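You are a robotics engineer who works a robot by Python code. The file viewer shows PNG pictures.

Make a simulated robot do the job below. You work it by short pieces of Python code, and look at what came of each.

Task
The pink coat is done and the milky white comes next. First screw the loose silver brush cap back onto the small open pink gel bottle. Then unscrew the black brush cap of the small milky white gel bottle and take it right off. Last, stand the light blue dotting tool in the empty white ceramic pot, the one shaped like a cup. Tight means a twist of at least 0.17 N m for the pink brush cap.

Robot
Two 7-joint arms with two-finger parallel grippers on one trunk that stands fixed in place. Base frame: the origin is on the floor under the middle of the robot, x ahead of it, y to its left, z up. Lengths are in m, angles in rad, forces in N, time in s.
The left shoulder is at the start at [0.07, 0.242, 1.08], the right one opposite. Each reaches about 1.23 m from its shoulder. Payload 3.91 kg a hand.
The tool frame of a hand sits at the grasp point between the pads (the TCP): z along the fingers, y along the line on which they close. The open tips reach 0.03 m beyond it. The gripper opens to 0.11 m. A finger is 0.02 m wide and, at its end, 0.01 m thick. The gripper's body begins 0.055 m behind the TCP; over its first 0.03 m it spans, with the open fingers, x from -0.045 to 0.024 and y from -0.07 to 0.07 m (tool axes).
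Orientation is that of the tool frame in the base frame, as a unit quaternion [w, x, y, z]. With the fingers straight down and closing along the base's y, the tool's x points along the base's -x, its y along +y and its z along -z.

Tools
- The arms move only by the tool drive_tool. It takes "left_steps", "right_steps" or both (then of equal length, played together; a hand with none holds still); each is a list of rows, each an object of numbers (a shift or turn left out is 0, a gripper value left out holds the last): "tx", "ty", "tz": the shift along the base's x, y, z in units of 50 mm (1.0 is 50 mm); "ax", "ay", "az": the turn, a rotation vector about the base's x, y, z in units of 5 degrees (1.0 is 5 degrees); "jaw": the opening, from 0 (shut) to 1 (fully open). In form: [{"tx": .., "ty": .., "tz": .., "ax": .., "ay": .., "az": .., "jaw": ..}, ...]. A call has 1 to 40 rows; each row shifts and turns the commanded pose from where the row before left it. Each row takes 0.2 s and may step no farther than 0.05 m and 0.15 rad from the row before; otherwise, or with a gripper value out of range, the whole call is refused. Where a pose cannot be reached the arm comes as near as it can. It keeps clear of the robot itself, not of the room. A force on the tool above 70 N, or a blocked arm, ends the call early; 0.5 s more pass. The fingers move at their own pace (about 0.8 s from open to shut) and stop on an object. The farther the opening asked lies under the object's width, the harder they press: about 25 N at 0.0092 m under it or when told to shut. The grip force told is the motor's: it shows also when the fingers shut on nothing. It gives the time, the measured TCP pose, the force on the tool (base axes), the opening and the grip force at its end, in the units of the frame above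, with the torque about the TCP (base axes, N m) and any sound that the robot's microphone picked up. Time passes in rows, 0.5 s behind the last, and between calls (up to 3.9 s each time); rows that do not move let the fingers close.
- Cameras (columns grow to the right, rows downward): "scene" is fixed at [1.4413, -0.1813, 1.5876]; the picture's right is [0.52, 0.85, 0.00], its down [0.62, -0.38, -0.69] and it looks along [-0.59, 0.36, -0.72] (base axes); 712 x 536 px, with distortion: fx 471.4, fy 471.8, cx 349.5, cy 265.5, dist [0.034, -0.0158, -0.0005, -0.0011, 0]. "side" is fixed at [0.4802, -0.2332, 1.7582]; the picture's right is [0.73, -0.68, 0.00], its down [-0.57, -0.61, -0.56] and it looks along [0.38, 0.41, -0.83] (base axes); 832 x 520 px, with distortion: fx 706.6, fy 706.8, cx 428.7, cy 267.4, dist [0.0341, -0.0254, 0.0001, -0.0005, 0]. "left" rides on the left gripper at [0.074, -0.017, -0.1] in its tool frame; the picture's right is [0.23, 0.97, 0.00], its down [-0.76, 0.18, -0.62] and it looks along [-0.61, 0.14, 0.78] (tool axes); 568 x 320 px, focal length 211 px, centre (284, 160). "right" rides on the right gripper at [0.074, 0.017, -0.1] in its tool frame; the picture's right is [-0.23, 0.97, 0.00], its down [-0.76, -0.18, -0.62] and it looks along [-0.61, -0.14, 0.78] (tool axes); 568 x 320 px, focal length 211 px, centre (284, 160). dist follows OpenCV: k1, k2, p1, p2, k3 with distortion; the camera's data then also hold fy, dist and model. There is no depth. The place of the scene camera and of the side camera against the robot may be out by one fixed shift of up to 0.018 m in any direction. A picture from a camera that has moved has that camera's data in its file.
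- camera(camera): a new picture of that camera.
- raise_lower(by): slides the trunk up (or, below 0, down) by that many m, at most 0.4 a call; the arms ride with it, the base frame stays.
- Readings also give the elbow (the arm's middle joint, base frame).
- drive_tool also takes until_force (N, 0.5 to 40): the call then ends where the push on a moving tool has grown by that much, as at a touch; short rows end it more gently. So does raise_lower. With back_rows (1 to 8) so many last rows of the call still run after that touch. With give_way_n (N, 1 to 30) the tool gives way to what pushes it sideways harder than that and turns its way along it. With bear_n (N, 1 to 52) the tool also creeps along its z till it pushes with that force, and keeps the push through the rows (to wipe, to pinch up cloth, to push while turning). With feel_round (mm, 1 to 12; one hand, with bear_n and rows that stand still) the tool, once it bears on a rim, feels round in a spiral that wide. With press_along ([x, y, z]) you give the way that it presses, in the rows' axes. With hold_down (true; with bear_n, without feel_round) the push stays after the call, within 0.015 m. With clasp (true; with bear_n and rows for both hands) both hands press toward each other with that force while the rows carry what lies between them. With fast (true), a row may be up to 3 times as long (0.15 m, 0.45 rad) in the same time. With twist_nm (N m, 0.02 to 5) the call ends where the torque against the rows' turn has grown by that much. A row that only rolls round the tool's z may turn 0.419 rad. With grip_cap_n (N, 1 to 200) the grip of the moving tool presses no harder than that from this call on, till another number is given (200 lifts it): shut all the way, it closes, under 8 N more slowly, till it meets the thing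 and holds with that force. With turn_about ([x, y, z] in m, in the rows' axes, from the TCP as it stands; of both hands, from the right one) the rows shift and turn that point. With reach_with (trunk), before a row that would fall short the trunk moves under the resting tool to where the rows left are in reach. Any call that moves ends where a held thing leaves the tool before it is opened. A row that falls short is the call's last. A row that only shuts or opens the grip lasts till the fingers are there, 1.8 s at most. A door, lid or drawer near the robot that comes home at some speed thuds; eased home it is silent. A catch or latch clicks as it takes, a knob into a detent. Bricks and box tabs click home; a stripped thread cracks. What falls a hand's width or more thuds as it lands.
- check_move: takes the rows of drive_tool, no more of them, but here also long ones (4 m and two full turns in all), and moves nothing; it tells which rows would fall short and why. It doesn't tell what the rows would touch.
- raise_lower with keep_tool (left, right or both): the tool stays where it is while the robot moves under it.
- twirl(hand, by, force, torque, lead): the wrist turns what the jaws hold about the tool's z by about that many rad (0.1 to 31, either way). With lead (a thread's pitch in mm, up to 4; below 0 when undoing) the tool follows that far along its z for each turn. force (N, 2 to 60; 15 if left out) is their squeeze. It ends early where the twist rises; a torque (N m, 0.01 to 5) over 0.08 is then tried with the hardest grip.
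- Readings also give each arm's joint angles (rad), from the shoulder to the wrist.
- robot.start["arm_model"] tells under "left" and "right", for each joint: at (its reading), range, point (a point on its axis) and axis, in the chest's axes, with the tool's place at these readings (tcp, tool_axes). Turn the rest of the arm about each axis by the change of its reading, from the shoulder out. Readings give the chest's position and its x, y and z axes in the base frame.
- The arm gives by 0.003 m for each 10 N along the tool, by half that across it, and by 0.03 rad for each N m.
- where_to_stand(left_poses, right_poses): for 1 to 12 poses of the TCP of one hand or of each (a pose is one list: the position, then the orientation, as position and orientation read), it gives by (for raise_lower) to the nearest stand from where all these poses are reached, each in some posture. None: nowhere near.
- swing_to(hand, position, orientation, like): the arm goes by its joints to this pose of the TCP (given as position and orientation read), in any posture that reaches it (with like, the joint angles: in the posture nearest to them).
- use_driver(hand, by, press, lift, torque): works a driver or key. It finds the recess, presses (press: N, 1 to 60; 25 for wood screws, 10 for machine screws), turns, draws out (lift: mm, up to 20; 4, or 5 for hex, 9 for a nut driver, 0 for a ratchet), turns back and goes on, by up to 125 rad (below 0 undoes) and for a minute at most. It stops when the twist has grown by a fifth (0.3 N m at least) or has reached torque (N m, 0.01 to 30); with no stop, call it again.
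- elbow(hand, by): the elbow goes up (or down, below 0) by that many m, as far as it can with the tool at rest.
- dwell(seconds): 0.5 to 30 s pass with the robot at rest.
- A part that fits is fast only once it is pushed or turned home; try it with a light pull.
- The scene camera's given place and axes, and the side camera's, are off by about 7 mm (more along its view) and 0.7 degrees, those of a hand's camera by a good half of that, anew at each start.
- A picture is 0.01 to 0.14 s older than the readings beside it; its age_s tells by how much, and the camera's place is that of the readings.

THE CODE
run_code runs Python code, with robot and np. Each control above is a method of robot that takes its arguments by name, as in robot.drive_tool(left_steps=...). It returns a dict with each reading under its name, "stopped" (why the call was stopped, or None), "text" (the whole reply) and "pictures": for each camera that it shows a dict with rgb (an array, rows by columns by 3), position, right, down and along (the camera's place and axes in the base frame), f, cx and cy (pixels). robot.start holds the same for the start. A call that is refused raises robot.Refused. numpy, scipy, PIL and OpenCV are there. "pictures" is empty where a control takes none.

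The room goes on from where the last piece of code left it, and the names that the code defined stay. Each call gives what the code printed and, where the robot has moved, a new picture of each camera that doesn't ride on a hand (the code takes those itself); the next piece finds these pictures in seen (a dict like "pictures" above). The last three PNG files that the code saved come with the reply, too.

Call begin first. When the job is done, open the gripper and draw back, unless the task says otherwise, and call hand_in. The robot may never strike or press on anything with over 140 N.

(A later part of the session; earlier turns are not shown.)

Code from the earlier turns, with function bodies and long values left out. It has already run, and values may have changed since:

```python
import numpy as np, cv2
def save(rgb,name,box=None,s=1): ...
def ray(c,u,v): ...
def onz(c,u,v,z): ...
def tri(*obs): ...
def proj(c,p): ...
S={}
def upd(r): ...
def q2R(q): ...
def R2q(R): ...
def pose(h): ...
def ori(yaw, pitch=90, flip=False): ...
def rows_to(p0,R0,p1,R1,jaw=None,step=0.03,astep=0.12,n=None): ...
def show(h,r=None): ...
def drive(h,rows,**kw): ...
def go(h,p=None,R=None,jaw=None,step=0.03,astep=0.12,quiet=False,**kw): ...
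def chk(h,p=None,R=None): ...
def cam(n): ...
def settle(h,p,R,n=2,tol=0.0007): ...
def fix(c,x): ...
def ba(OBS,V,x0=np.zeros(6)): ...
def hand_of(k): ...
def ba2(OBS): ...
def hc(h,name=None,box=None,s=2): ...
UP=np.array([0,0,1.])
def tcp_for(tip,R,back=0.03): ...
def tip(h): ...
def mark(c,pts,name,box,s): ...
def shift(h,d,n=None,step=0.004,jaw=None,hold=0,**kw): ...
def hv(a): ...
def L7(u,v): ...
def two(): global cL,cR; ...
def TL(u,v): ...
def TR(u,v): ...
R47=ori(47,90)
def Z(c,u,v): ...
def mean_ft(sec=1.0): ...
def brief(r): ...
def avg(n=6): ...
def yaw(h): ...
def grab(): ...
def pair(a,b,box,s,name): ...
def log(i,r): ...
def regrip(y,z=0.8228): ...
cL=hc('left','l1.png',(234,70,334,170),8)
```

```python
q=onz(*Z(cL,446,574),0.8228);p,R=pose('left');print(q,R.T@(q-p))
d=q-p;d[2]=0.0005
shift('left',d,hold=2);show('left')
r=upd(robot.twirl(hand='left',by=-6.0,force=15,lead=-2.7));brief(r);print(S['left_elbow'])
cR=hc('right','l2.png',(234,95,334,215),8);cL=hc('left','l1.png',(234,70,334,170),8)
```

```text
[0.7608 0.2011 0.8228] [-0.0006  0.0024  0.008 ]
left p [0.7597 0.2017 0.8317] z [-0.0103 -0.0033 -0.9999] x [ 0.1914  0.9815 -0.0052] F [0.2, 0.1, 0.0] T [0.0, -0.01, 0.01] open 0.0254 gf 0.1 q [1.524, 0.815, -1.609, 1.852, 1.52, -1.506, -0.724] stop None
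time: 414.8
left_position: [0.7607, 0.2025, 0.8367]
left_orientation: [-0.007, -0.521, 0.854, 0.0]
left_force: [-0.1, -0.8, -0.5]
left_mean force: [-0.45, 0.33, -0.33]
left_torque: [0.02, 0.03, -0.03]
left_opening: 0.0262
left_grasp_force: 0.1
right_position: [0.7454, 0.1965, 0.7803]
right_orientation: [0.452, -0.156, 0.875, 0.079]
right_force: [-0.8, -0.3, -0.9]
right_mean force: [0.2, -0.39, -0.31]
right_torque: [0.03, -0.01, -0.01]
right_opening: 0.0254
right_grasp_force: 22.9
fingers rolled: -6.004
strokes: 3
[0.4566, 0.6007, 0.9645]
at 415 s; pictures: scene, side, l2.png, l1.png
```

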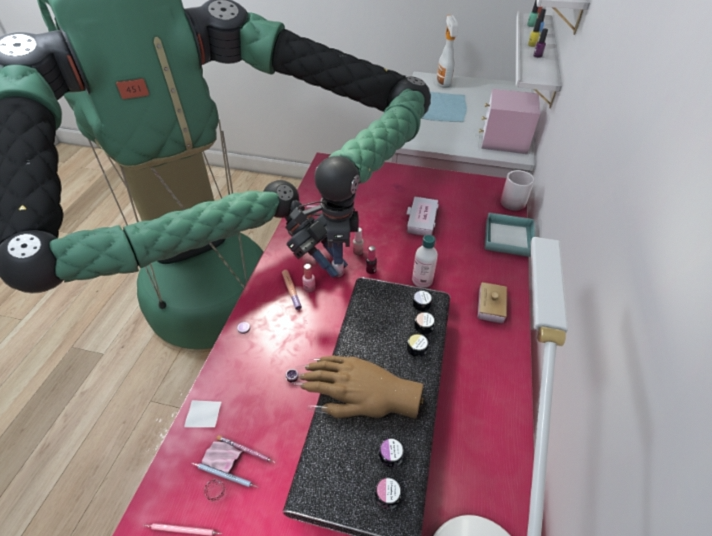

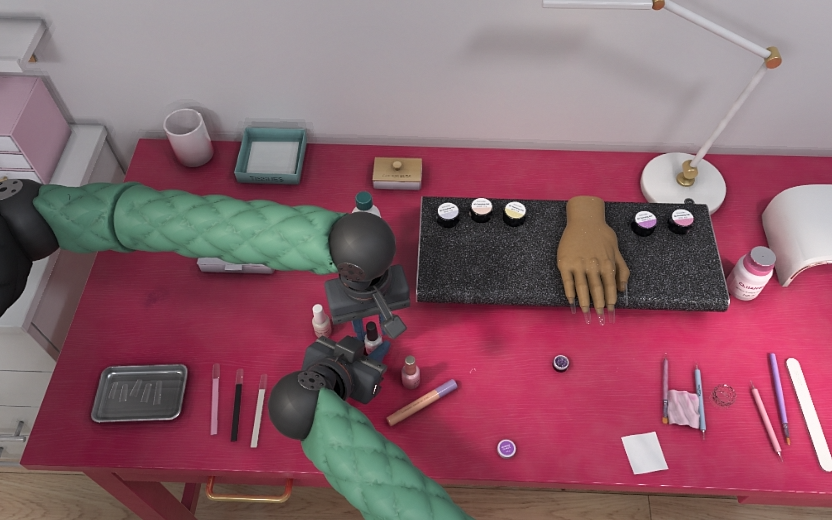

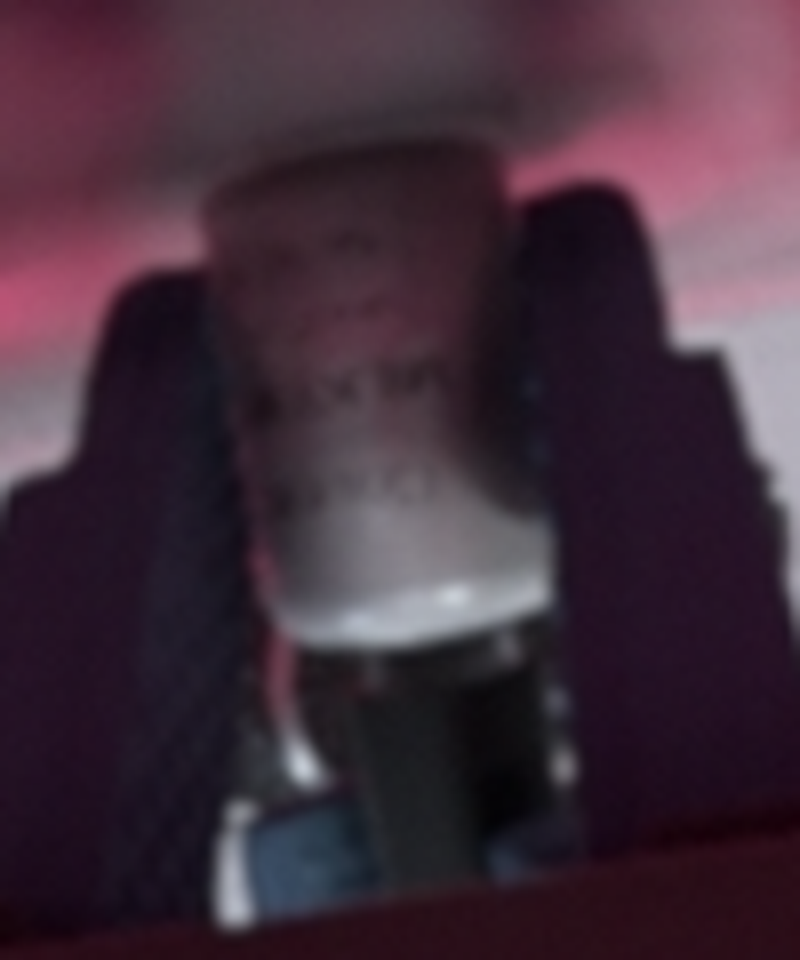

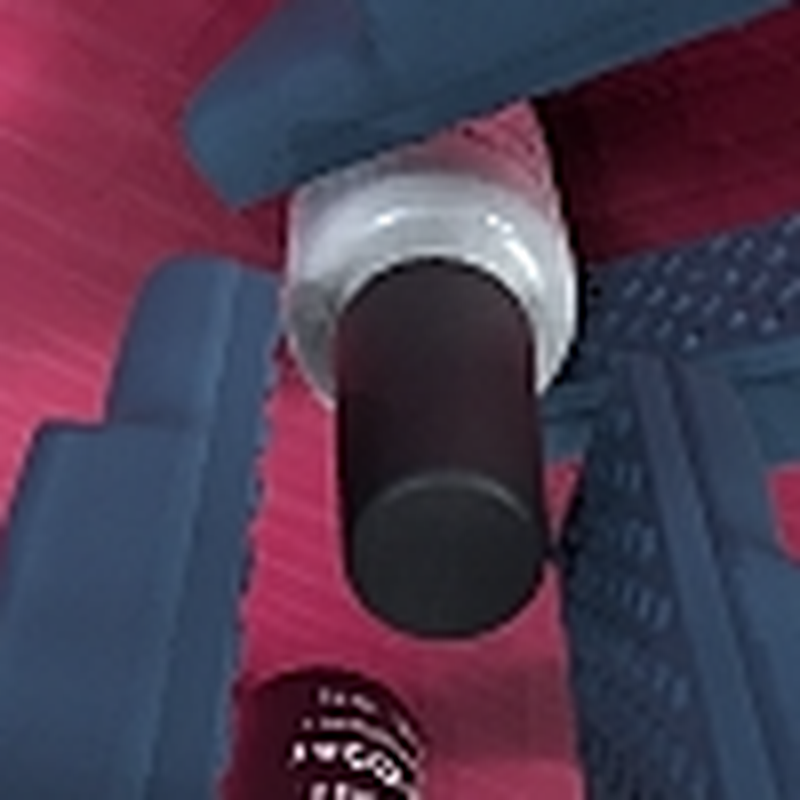

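```python
q=onz(*Z(cL,448,553),0.826);print(q)
upd(robot.elbow(hand='left',by=0.09))
t=np.array([0.7605,0.2015,0.8345]);Rg=ori(60,90)
p,R=pose('left');go('left',p,ori(150,90),astep=0.14,quiet=True)
go('left',t,Rg,astep=0.14,quiet=True);settle('left',t,Rg,n=3,tol=0.0008)
r=upd(robot.twirl(hand='left',by=-5.0,force=15,lead=-2.7));brief(r);print(S['left_elbow'])
cR=hc('right','l2.png',(234,95,334,215),8);cL=hc('left','l1.png',(234,70,334,170),8)
```

```text
[0.7577 0.2023 0.826 ]
left p [0.7606 0.2021 0.8349] z [-0.001   0.0017 -1.    ] x [0.5   0.866 0.001] F [0.3, -0.3, 0.2] T [-0.02, -0.02, 0.04] open 0.0262 gf 0.1 q [1.546, 0.813, -1.621, 1.857, 1.524, -1.51, -1.047] stop None
time: 432.5
left_position: [0.7603, 0.2025, 0.8419]
left_orientation: [-0.003, -0.706, 0.708, 0.0]
left_force: [-0.5, -1.5, -1.0]
left_torque: [-0.01, 0.06, 0.02]
left_opening: 0.0159
left_grasp_force: 14.6
right_position: [0.7458, 0.1964, 0.7807]
right_orientation: [0.454, -0.156, 0.874, 0.078]
right_force: [1.5, 1.0, 0.3]
right_torque: [-0.01, 0.03, 0.01]
right_opening: 0.0254
right_grasp_force: 22.6
fingers rolled: -3.665
strokes: 2
stopped: it has come off its thread and is still held
[0.464, 0.607, 1.013]
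at 432 s; pictures: scene, side, l2.png, l1.png
```

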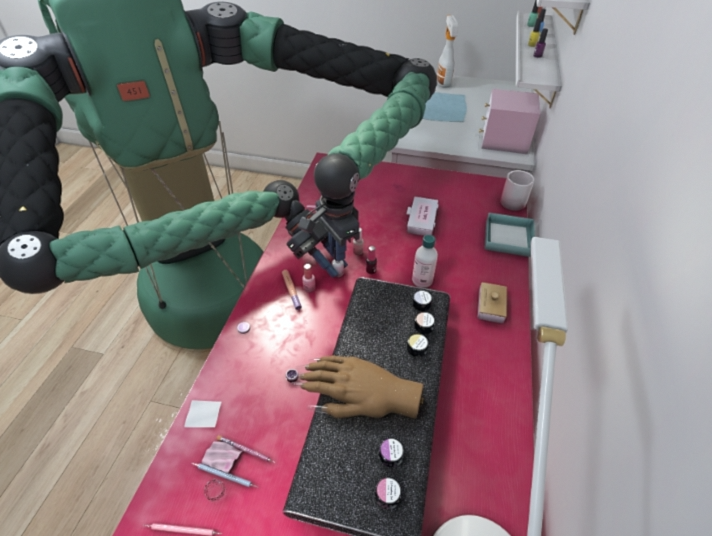

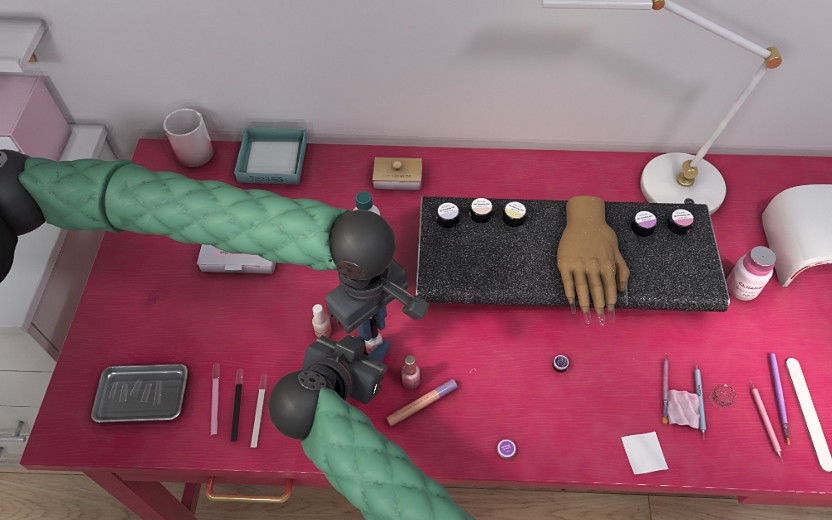

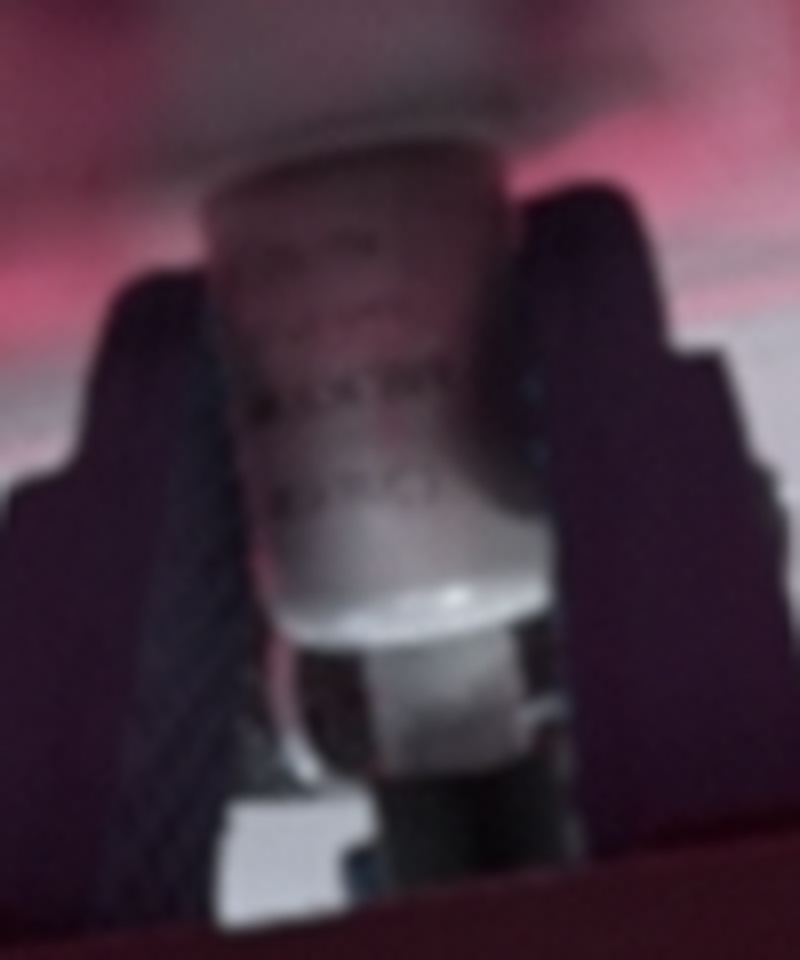

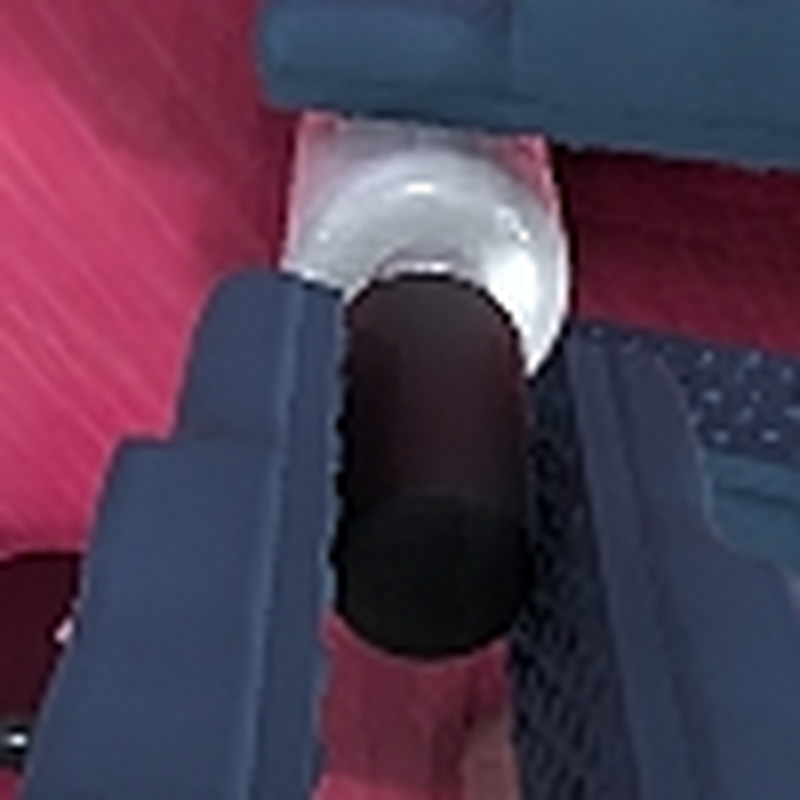

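```python
shift('left',[0,-0.0005,0.02],step=0.003,until_force=5);show('left')
shift('left',[0,0,0.045],step=0.005,until_force=5);show('left');show('right')
cR=hc('right','l2.png',(184,60,384,240),5);cL=hc('left','l1.png',(214,40,354,170),7)
```

```text
left p [0.7615 0.2027 0.8618] z [-0.0071 -0.0042 -1.    ] x [-0.0028 -1.      0.0043] F [0.2, -0.1, -0.5] T [-0.04, 0.06, 0.01] open 0.016 gf 25.4 q [1.414, 0.81, -1.398, 1.855, 1.482, -1.653, 2.601] stop None
left p [0.7621 0.2021 0.9101] z [-0.0057 -0.0028 -1.    ] x [-0.0028 -1.      0.0028] F [0.0, -0.6, -0.5] T [0.0, -0.01, 0.02] open 0.016 gf 24.9 q [1.454, 0.806, -1.363, 1.855, 1.525, -1.709, 2.608] stop None
right p [0.7456 0.1962 0.7807] z [ 0.7679  0.2778 -0.5772] x [-0.5407 -0.2021 -0.8166] F [0.4, 0.6, -0.7] T [0.01, 0.04, 0.01] open 0.0254 gf 23.4 q [1.316, 0.283, -1.653, 1.888, -2.812, 1.293, -1.689] stop None
at 436 s; pictures: scene, side, l2.png, l1.png
```

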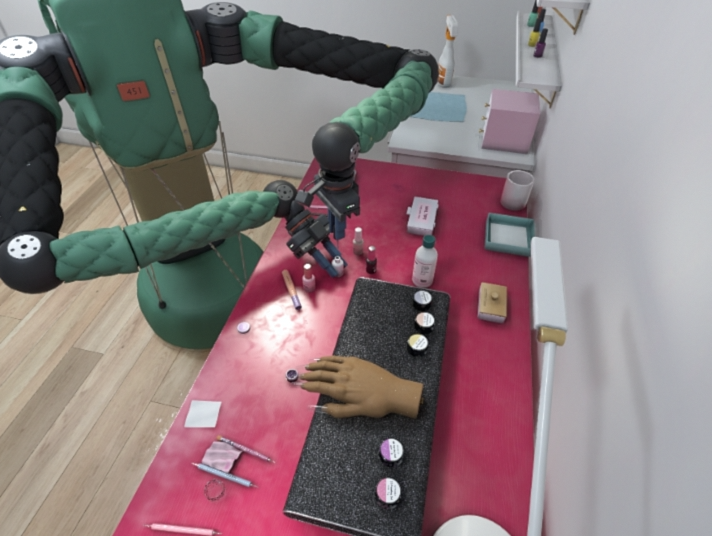

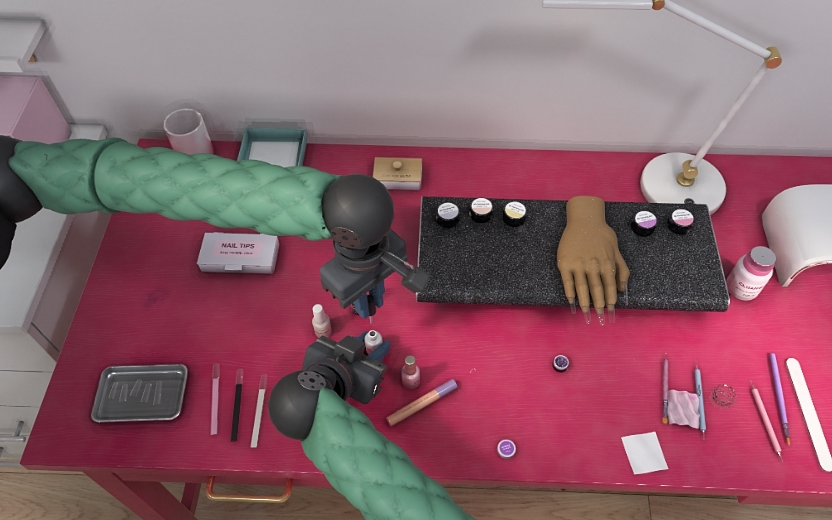

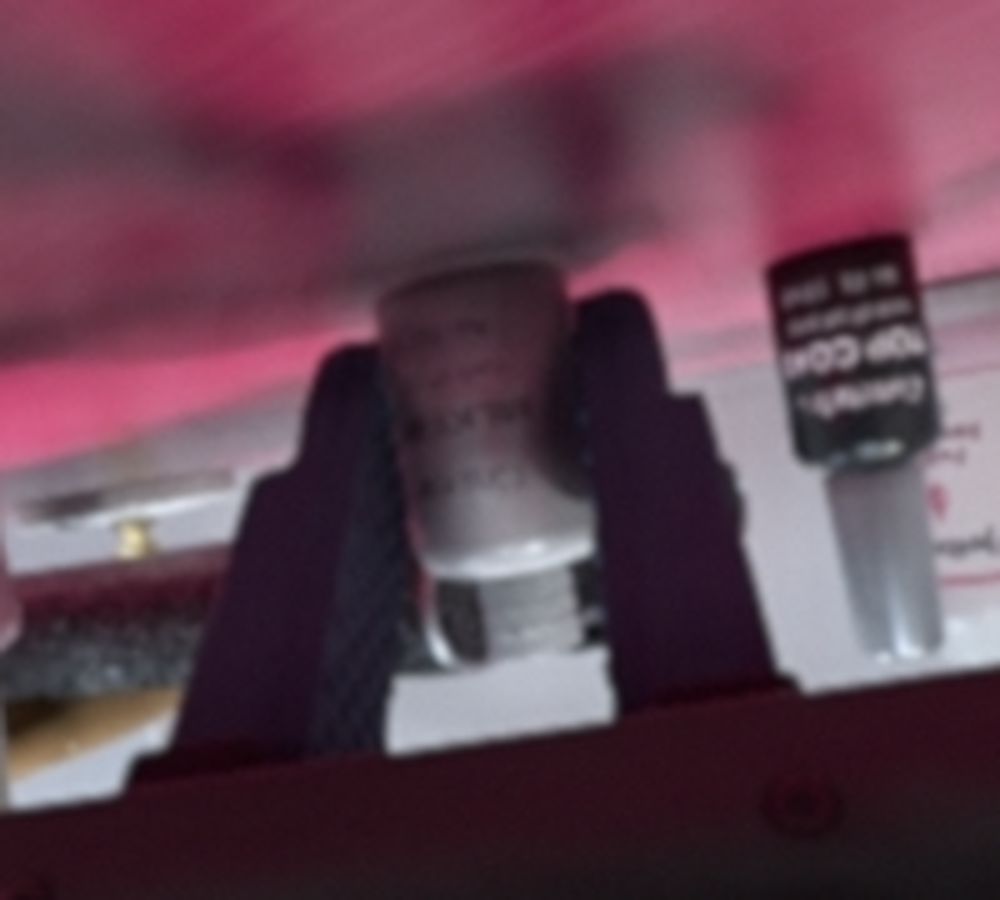

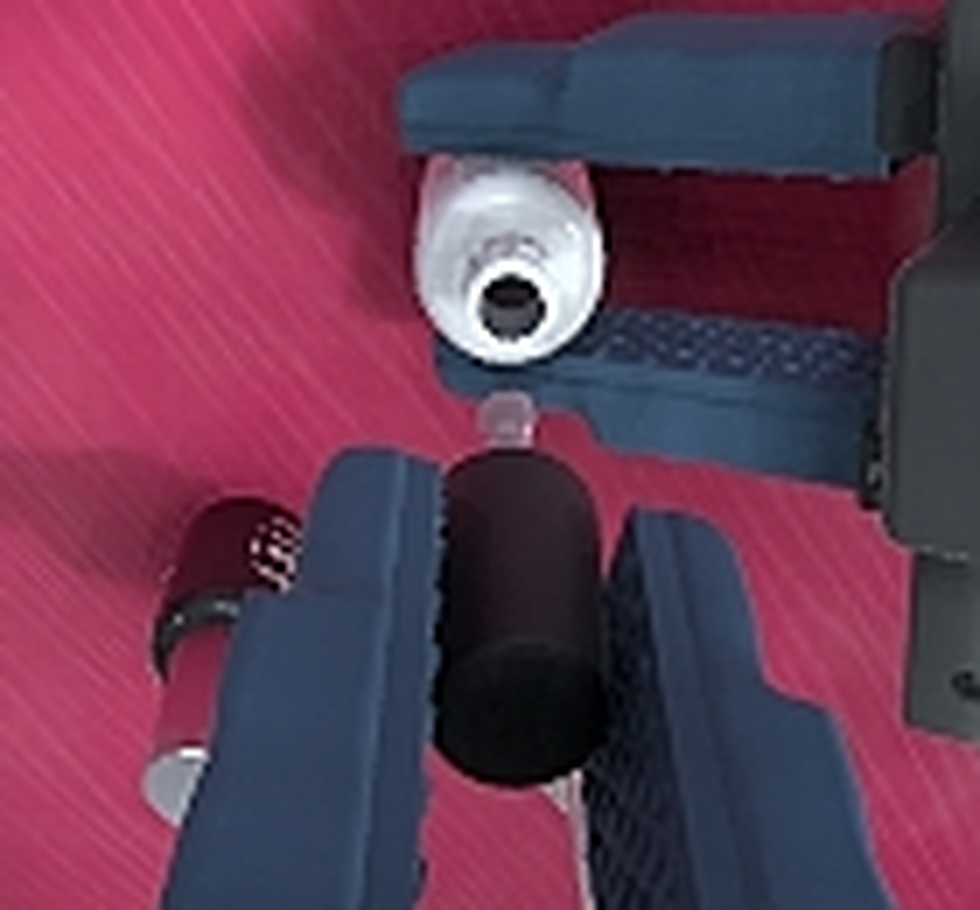

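```python
shift('left',[0,0,0.05],step=0.015)
shift('right',[0,0,-0.002],step=0.0005,until_force=2.5);show('right')
drive('right',[{'jaw':0.215},{'jaw':0.25},{'jaw':0.30},{'jaw':0.38},{'tx':0},{'tx':0}])
p,R=pose('right')
shift('right',-0.075*R[:,2]+0.01*UP,step=0.008,hold=1);show('right')
cR=hc('right','l2.png',(134,0,434,200),4)
```

```text
right p [0.746  0.1971 0.78  ] z [ 0.7689  0.2779 -0.5758] x [-0.5393 -0.2018 -0.8176] F [0.8, -0.6, 1.2] T [-0.01, -0.01, 0.02] open 0.0254 gf 23.1 q [1.314, 0.281, -1.655, 1.887, -2.813, 1.292, -1.689] stop None
right p [0.6886 0.1749 0.8312] z [ 0.7668  0.2757 -0.5796] x [-0.5428 -0.2034 -0.8149] F [0.0, 0.2, 0.4] T [0.0, -0.03, 0.0] open 0.0419 gf 0.2 q [1.361, 0.318, -1.63, 2.053, -2.763, 1.419, -1.665] stop None
at 443 s; pictures: scene, side, l2.png
```

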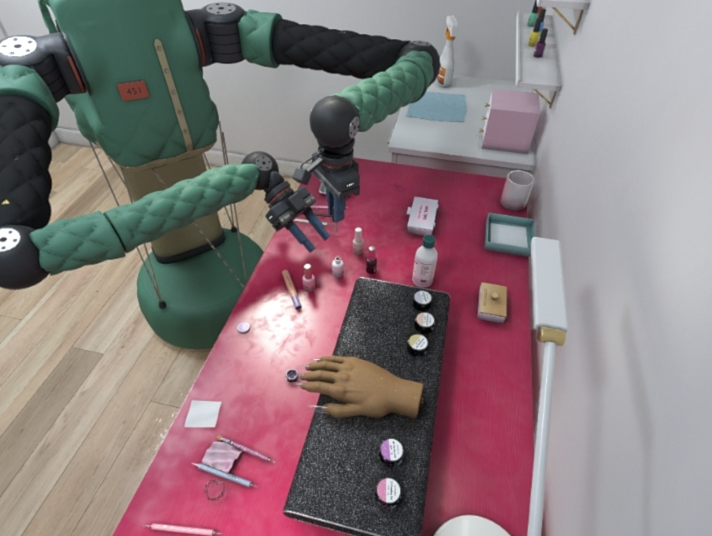

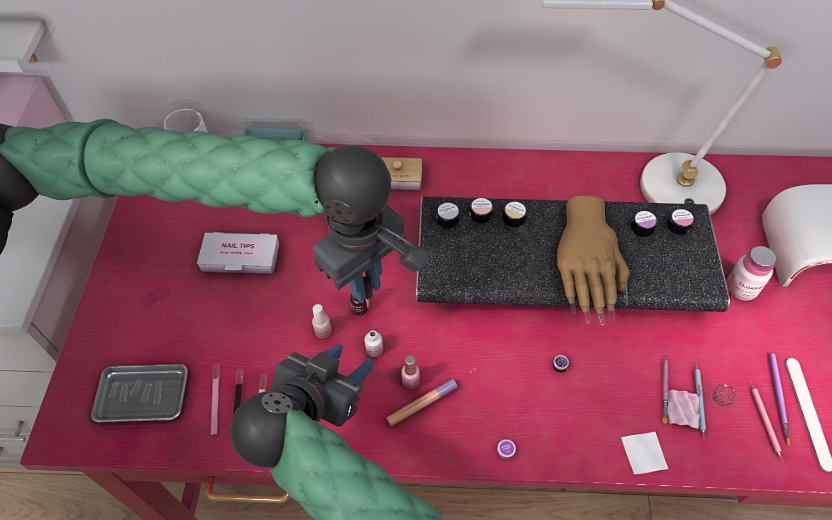

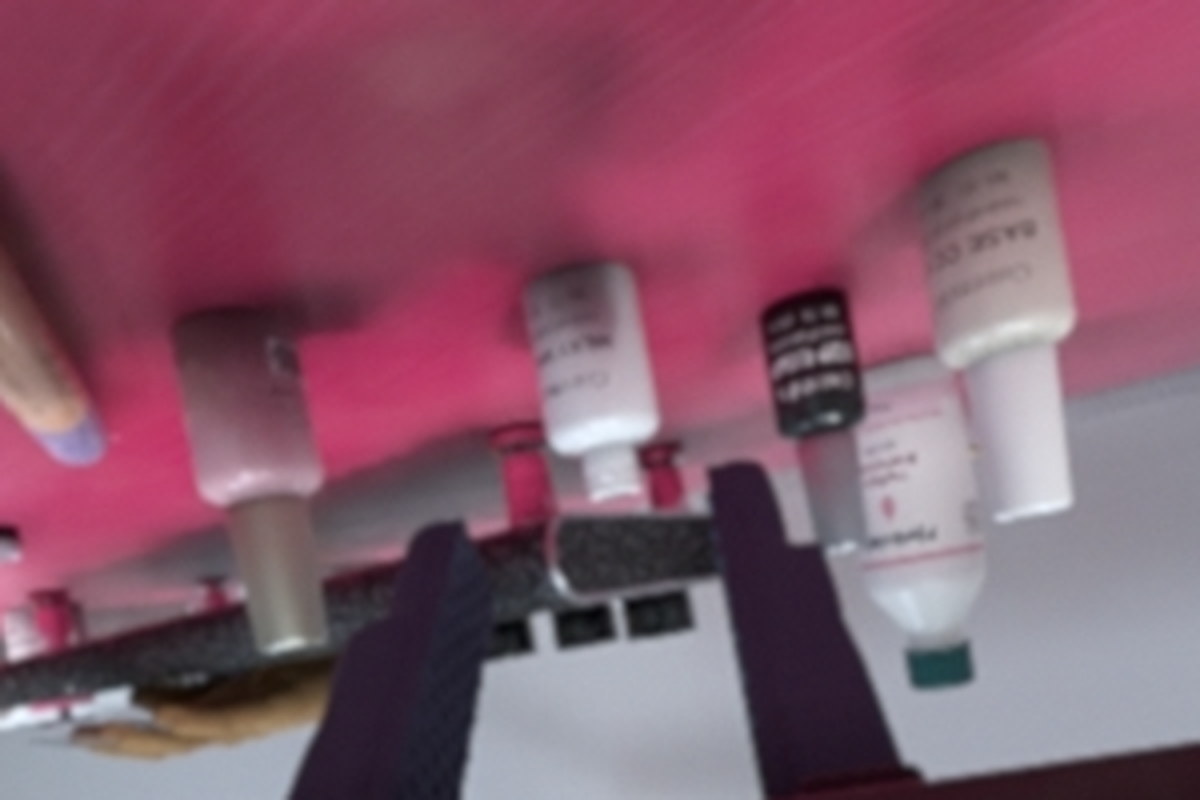

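```python
p,R=pose('right')
go('right',p+[-0.03,-0.01,0.06],R,step=0.02,quiet=True)
Rr=ori(47,15,True)
H=np.array([0.85,0.0,0.89])
pr=H-0.075*hv(47);pr[2]=0.862
chk('right',[0.70,-0.02,0.90],Rr)
go('right',[0.70,-0.02,0.90],Rr,step=0.025,astep=0.08,jaw=0.3)
go('right',pr,Rr,step=0.02)
p,R=pose('left')
go('left',[0.80,0.1,0.96],ori(160,90),step=0.02,quiet=True)
go('left',H+[0,0,0.04],R47,step=0.02,quiet=True)
go('left',H,R47,step=0.015,quiet=True);settle('left',H,R47);upd(robot.dwell(seconds=0.5));show('right')
cR=hc('right','l2.png',(214,60,354,200),7);cL=hc('left','l1.png',(214,40,354,170),7)
```

```text
every row is in reach
right p [ 0.6987 -0.0183  0.8979] z [ 0.6571  0.7075 -0.2601] x [-0.1818 -0.1862 -0.9655] F [1.3, 0.6, -0.3] T [-0.01, 0.01, 0.01] open 0.0327 gf 0.1 q [1.08, 0.855, -1.292, 2.246, -2.815, 0.627, -2.171] stop None
right p [ 0.8008 -0.0535  0.865 ] z [ 0.6584  0.7073 -0.2573] x [-0.1745 -0.1891 -0.9663] F [0.5, 0.2, 0.0] T [-0.01, -0.02, 0.06] open 0.0327 gf 0.1 q [1.049, 0.834, -1.25, 2.014, -2.628, 0.435, -2.409] stop None
left p [0.8504 0.0002 0.8897] z [ 0.0008 -0.0018 -1.    ] x [ 0.6803  0.7329 -0.0008] F [-0.5, -0.3, -0.8] T [0.02, -0.03, -0.01] open 0.016 gf 25.2 q [1.466, 0.412, -1.41, 1.517, 1.461, -1.677, -1.229] stop None
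right p [ 0.8006 -0.0552  0.8637] z [ 0.6574  0.7084 -0.2567] x [-0.1749 -0.1879 -0.9665] F [0.1, 0.3, 0.4] T [-0.01, 0.01, 0.01] open 0.0327 gf 0.0 q [1.038, 0.833, -1.246, 2.012, -2.639, 0.435, -2.407] stop None
at 460 s; pictures: scene, side, l2.png, l1.png
```

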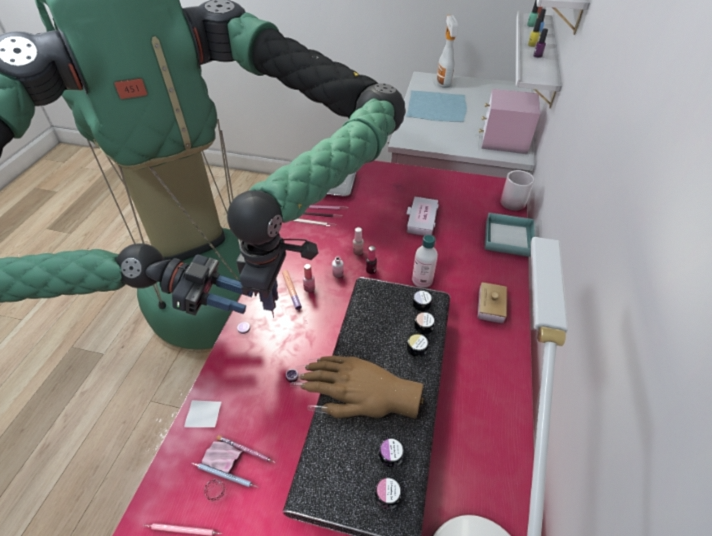

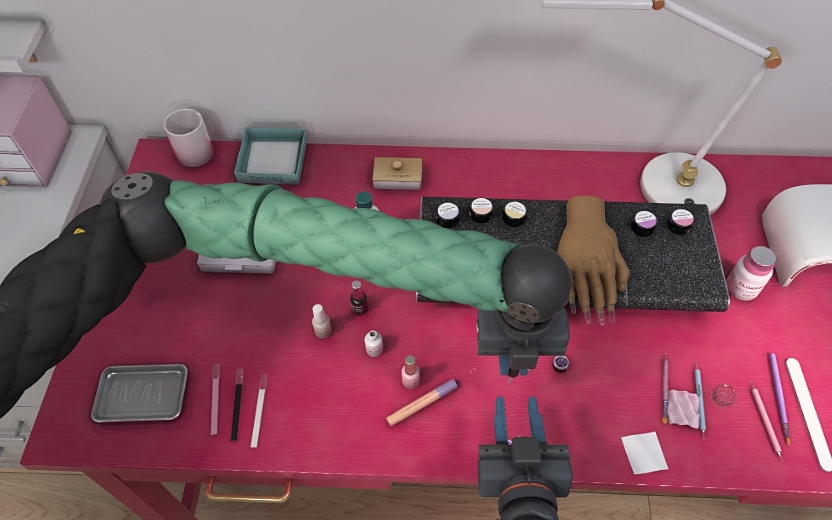

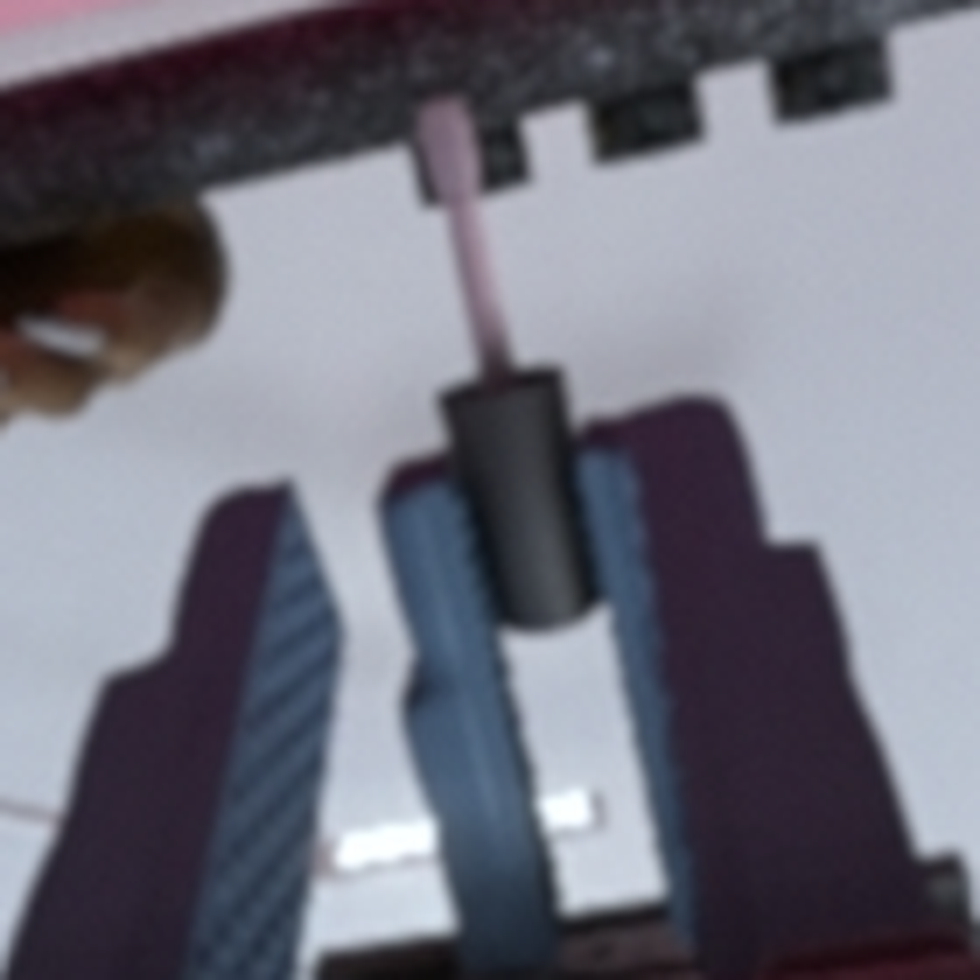

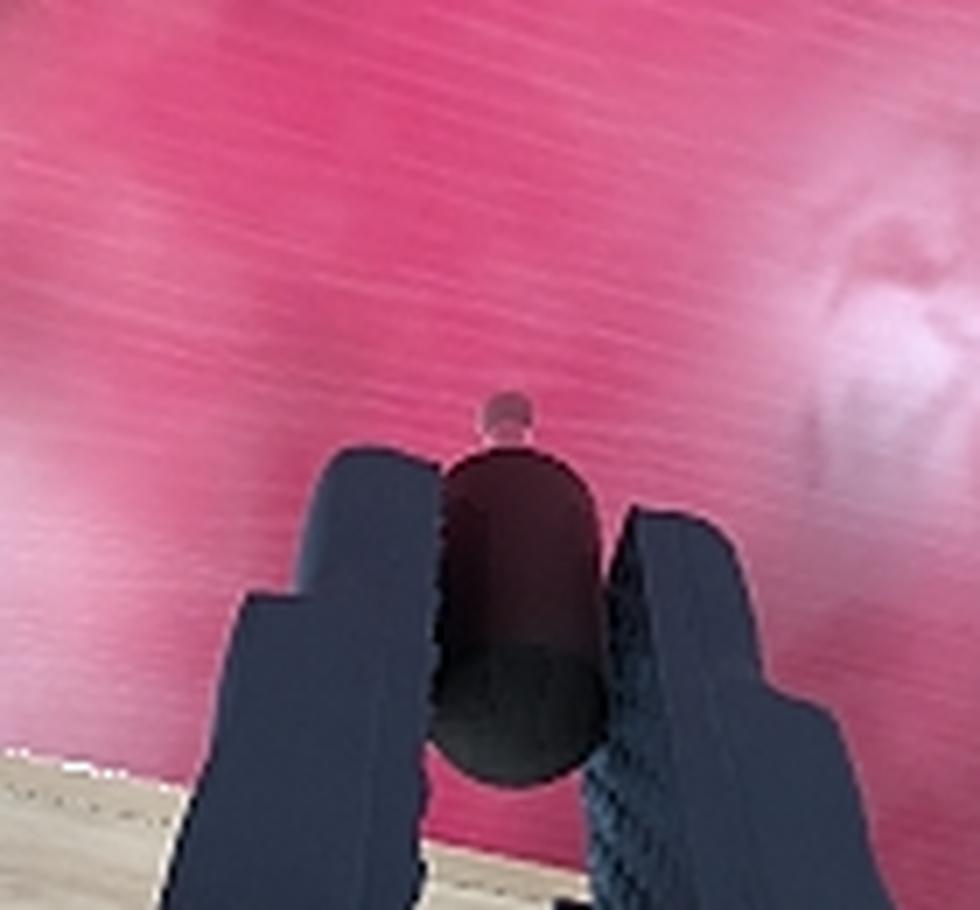

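```python
Rr=ori(47,8,True)
cap_ax=tip('left');print(cap_ax)
tt=cap_ax+0.004*hv(47);tt[2]=cap_ax[2]-0.0137
pre=tcp_for(tt,Rr)-0.03*hv(47)-0.001*UP
go('right',pre,Rr,step=0.01,astep=0.04,jaw=0.26,quiet=True);settle('right',pre,Rr,n=2)
p,R=pose('right');shift('right',tcp_for(tt,Rr)-p-0.001*UP,step=0.003,until_force=3);show('right');show('left')
d=tip('right')-tip('left');print('along',d@hv(47),'lat',d@hv(137),'z',d[2])
cR=hc('right','l2.png',(234,70,334,170),8);cL=hc('left','l1.png',(234,70,334,170),8)
```

```text
[0.8504 0.0002 0.8598]
right p [ 0.8131 -0.041   0.8493] z [ 0.6721  0.7269 -0.141 ] x [-0.0969 -0.1024 -0.99  ] F [0.4, -0.6, 0.4] T [-0.02, -0.01, -0.01] open 0.0283 gf 0.1 q [0.859, 0.756, -1.073, 1.963, -2.709, 0.363, -2.487] stop None
right p [ 0.8338 -0.0187  0.8484] z [ 0.6721  0.7269 -0.141 ] x [-0.0969 -0.1024 -0.99  ] F [0.1, -0.5, -0.2] T [0.01, -0.01, 0.02] open 0.0283 gf 0.0 q [0.887, 0.703, -1.089, 1.913, -2.705, 0.368, -2.496] stop None
left p [0.8504 0.0002 0.8898] z [ 0.0008 -0.0018 -1.    ] x [ 0.6803  0.7329 -0.0008] F [0.6, -0.5, -0.1] T [0.01, 0.03, 0.03] open 0.016 gf 25.1 q [1.466, 0.412, -1.41, 1.517, 1.461, -1.677, -1.229] stop None
along 0.0045800766260211375 lat -0.0005664018155523193 z -0.015630257587447405
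at 466 s; pictures: scene, side, l2.png, l1.png
```

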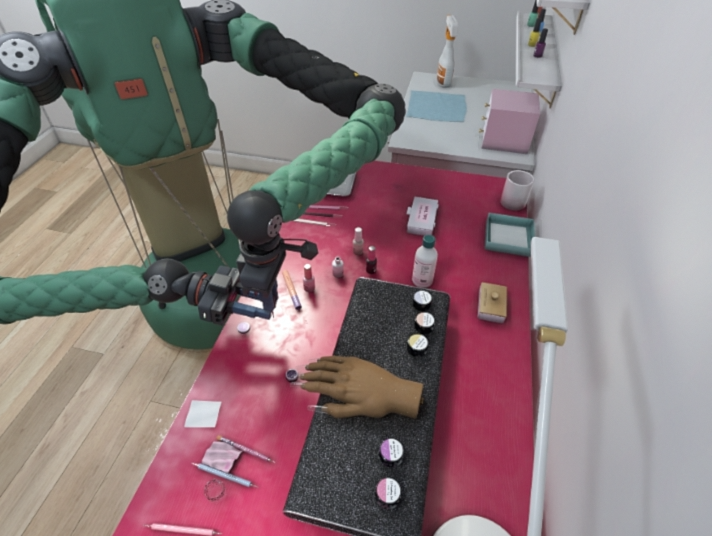

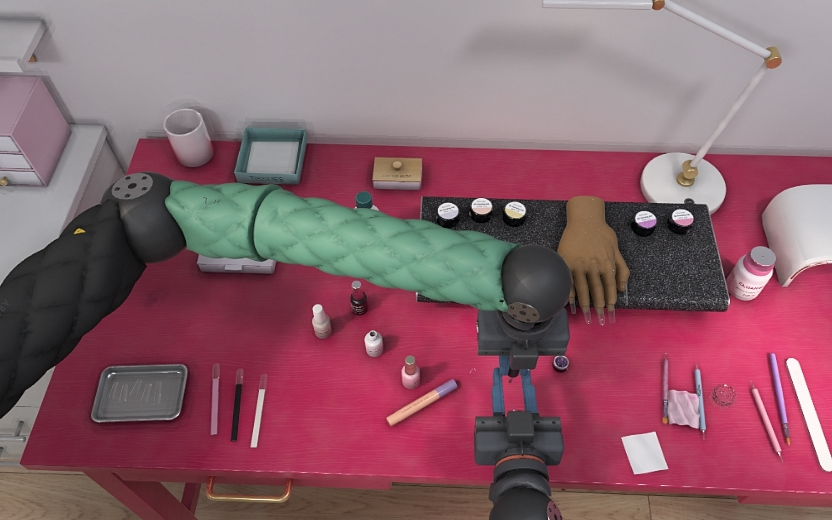

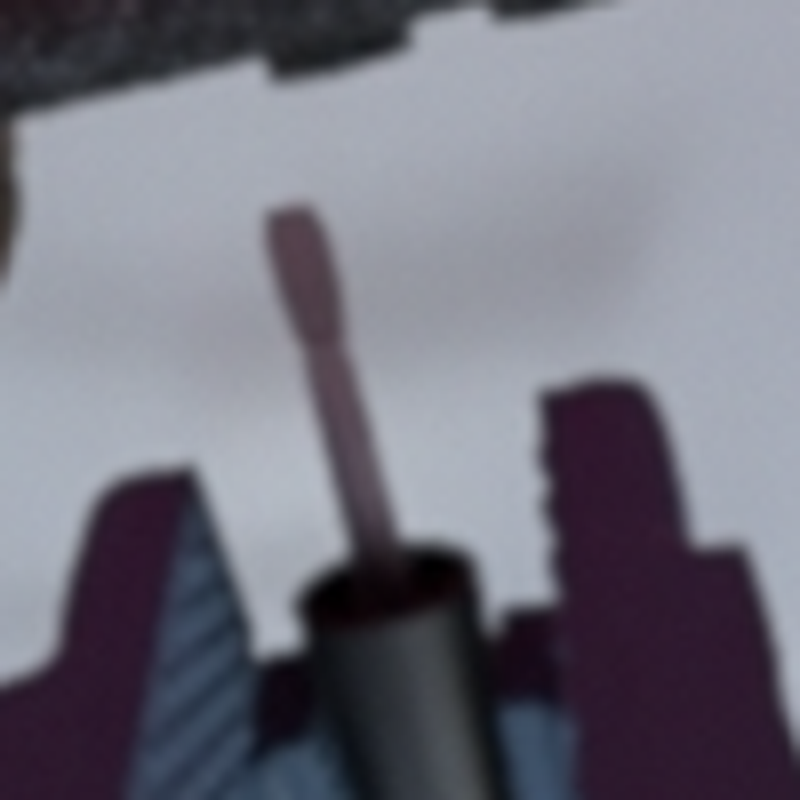

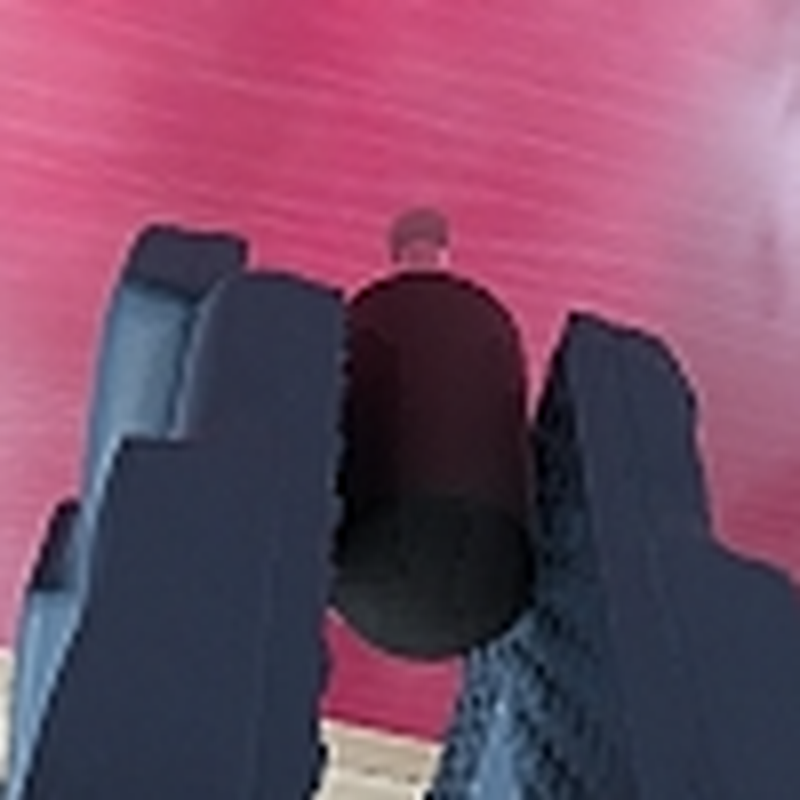

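```python
shift('right',[0,0,0.0026],step=0.001,until_force=3)
d=tip('right')-tip('left');print('along',d@hv(47),'lat',d@hv(137),'z',d[2])
drive('right',[{'jaw':0.0}]+[{'tx':0}]*3,grip_cap_n=7)
drive('right',[{'jaw':0.0}]+[{'tx':0}]*3,grip_cap_n=14);show('right');show('left')
cR=hc('right','l2.png',(234,70,334,170),8)
if 0.015<S['right_opening']<0.019:
    drive('left',[{'jaw':0.17},{'jaw':0.25},{'jaw':0.35},{'tx':0},{'tx':0}])
    shift('left',[0,0,0.045],step=0.008,hold=1);show('right')
    cR=hc('right','l3.png',(234,70,334,190),8);cL=hc('left','l1.png',(234,50,334,170),8)
```

```text
along 0.003930962515361283 lat 0.0019008261445544153 z -0.011391552076216893
right p [ 0.8331 -0.0196  0.8524] z [ 0.6739  0.7245 -0.1448] x [-0.1009 -0.1039 -0.9895] F [2.0, -0.6, 0.4] T [-0.03, -0.01, -0.21] open 0.0167 gf 15.4 q [0.895, 0.705, -1.094, 1.913, -2.695, 0.374, -2.496] stop None
left p [0.8506 0.0002 0.891 ] z [-0.0026  0.001  -1.    ] x [ 0.6797  0.7335 -0.001 ] F [-2.5, 0.6, 2.4] T [0.03, 0.14, 0.11] open 0.016 gf 24.7 q [1.466, 0.41, -1.408, 1.515, 1.464, -1.681, -1.225] stop None
right p [ 0.8324 -0.0171  0.8528] z [ 0.6714  0.7265 -0.1461] x [-0.102  -0.1047 -0.9893] F [-0.1, 0.0, -0.3] T [0.01, 0.04, 0.0] open 0.0166 gf 14.5 q [0.892, 0.705, -1.098, 1.909, -2.697, 0.365, -2.499] stop None
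at 472 s; pictures: scene, side, l2.png, l3.png, l1.png
```

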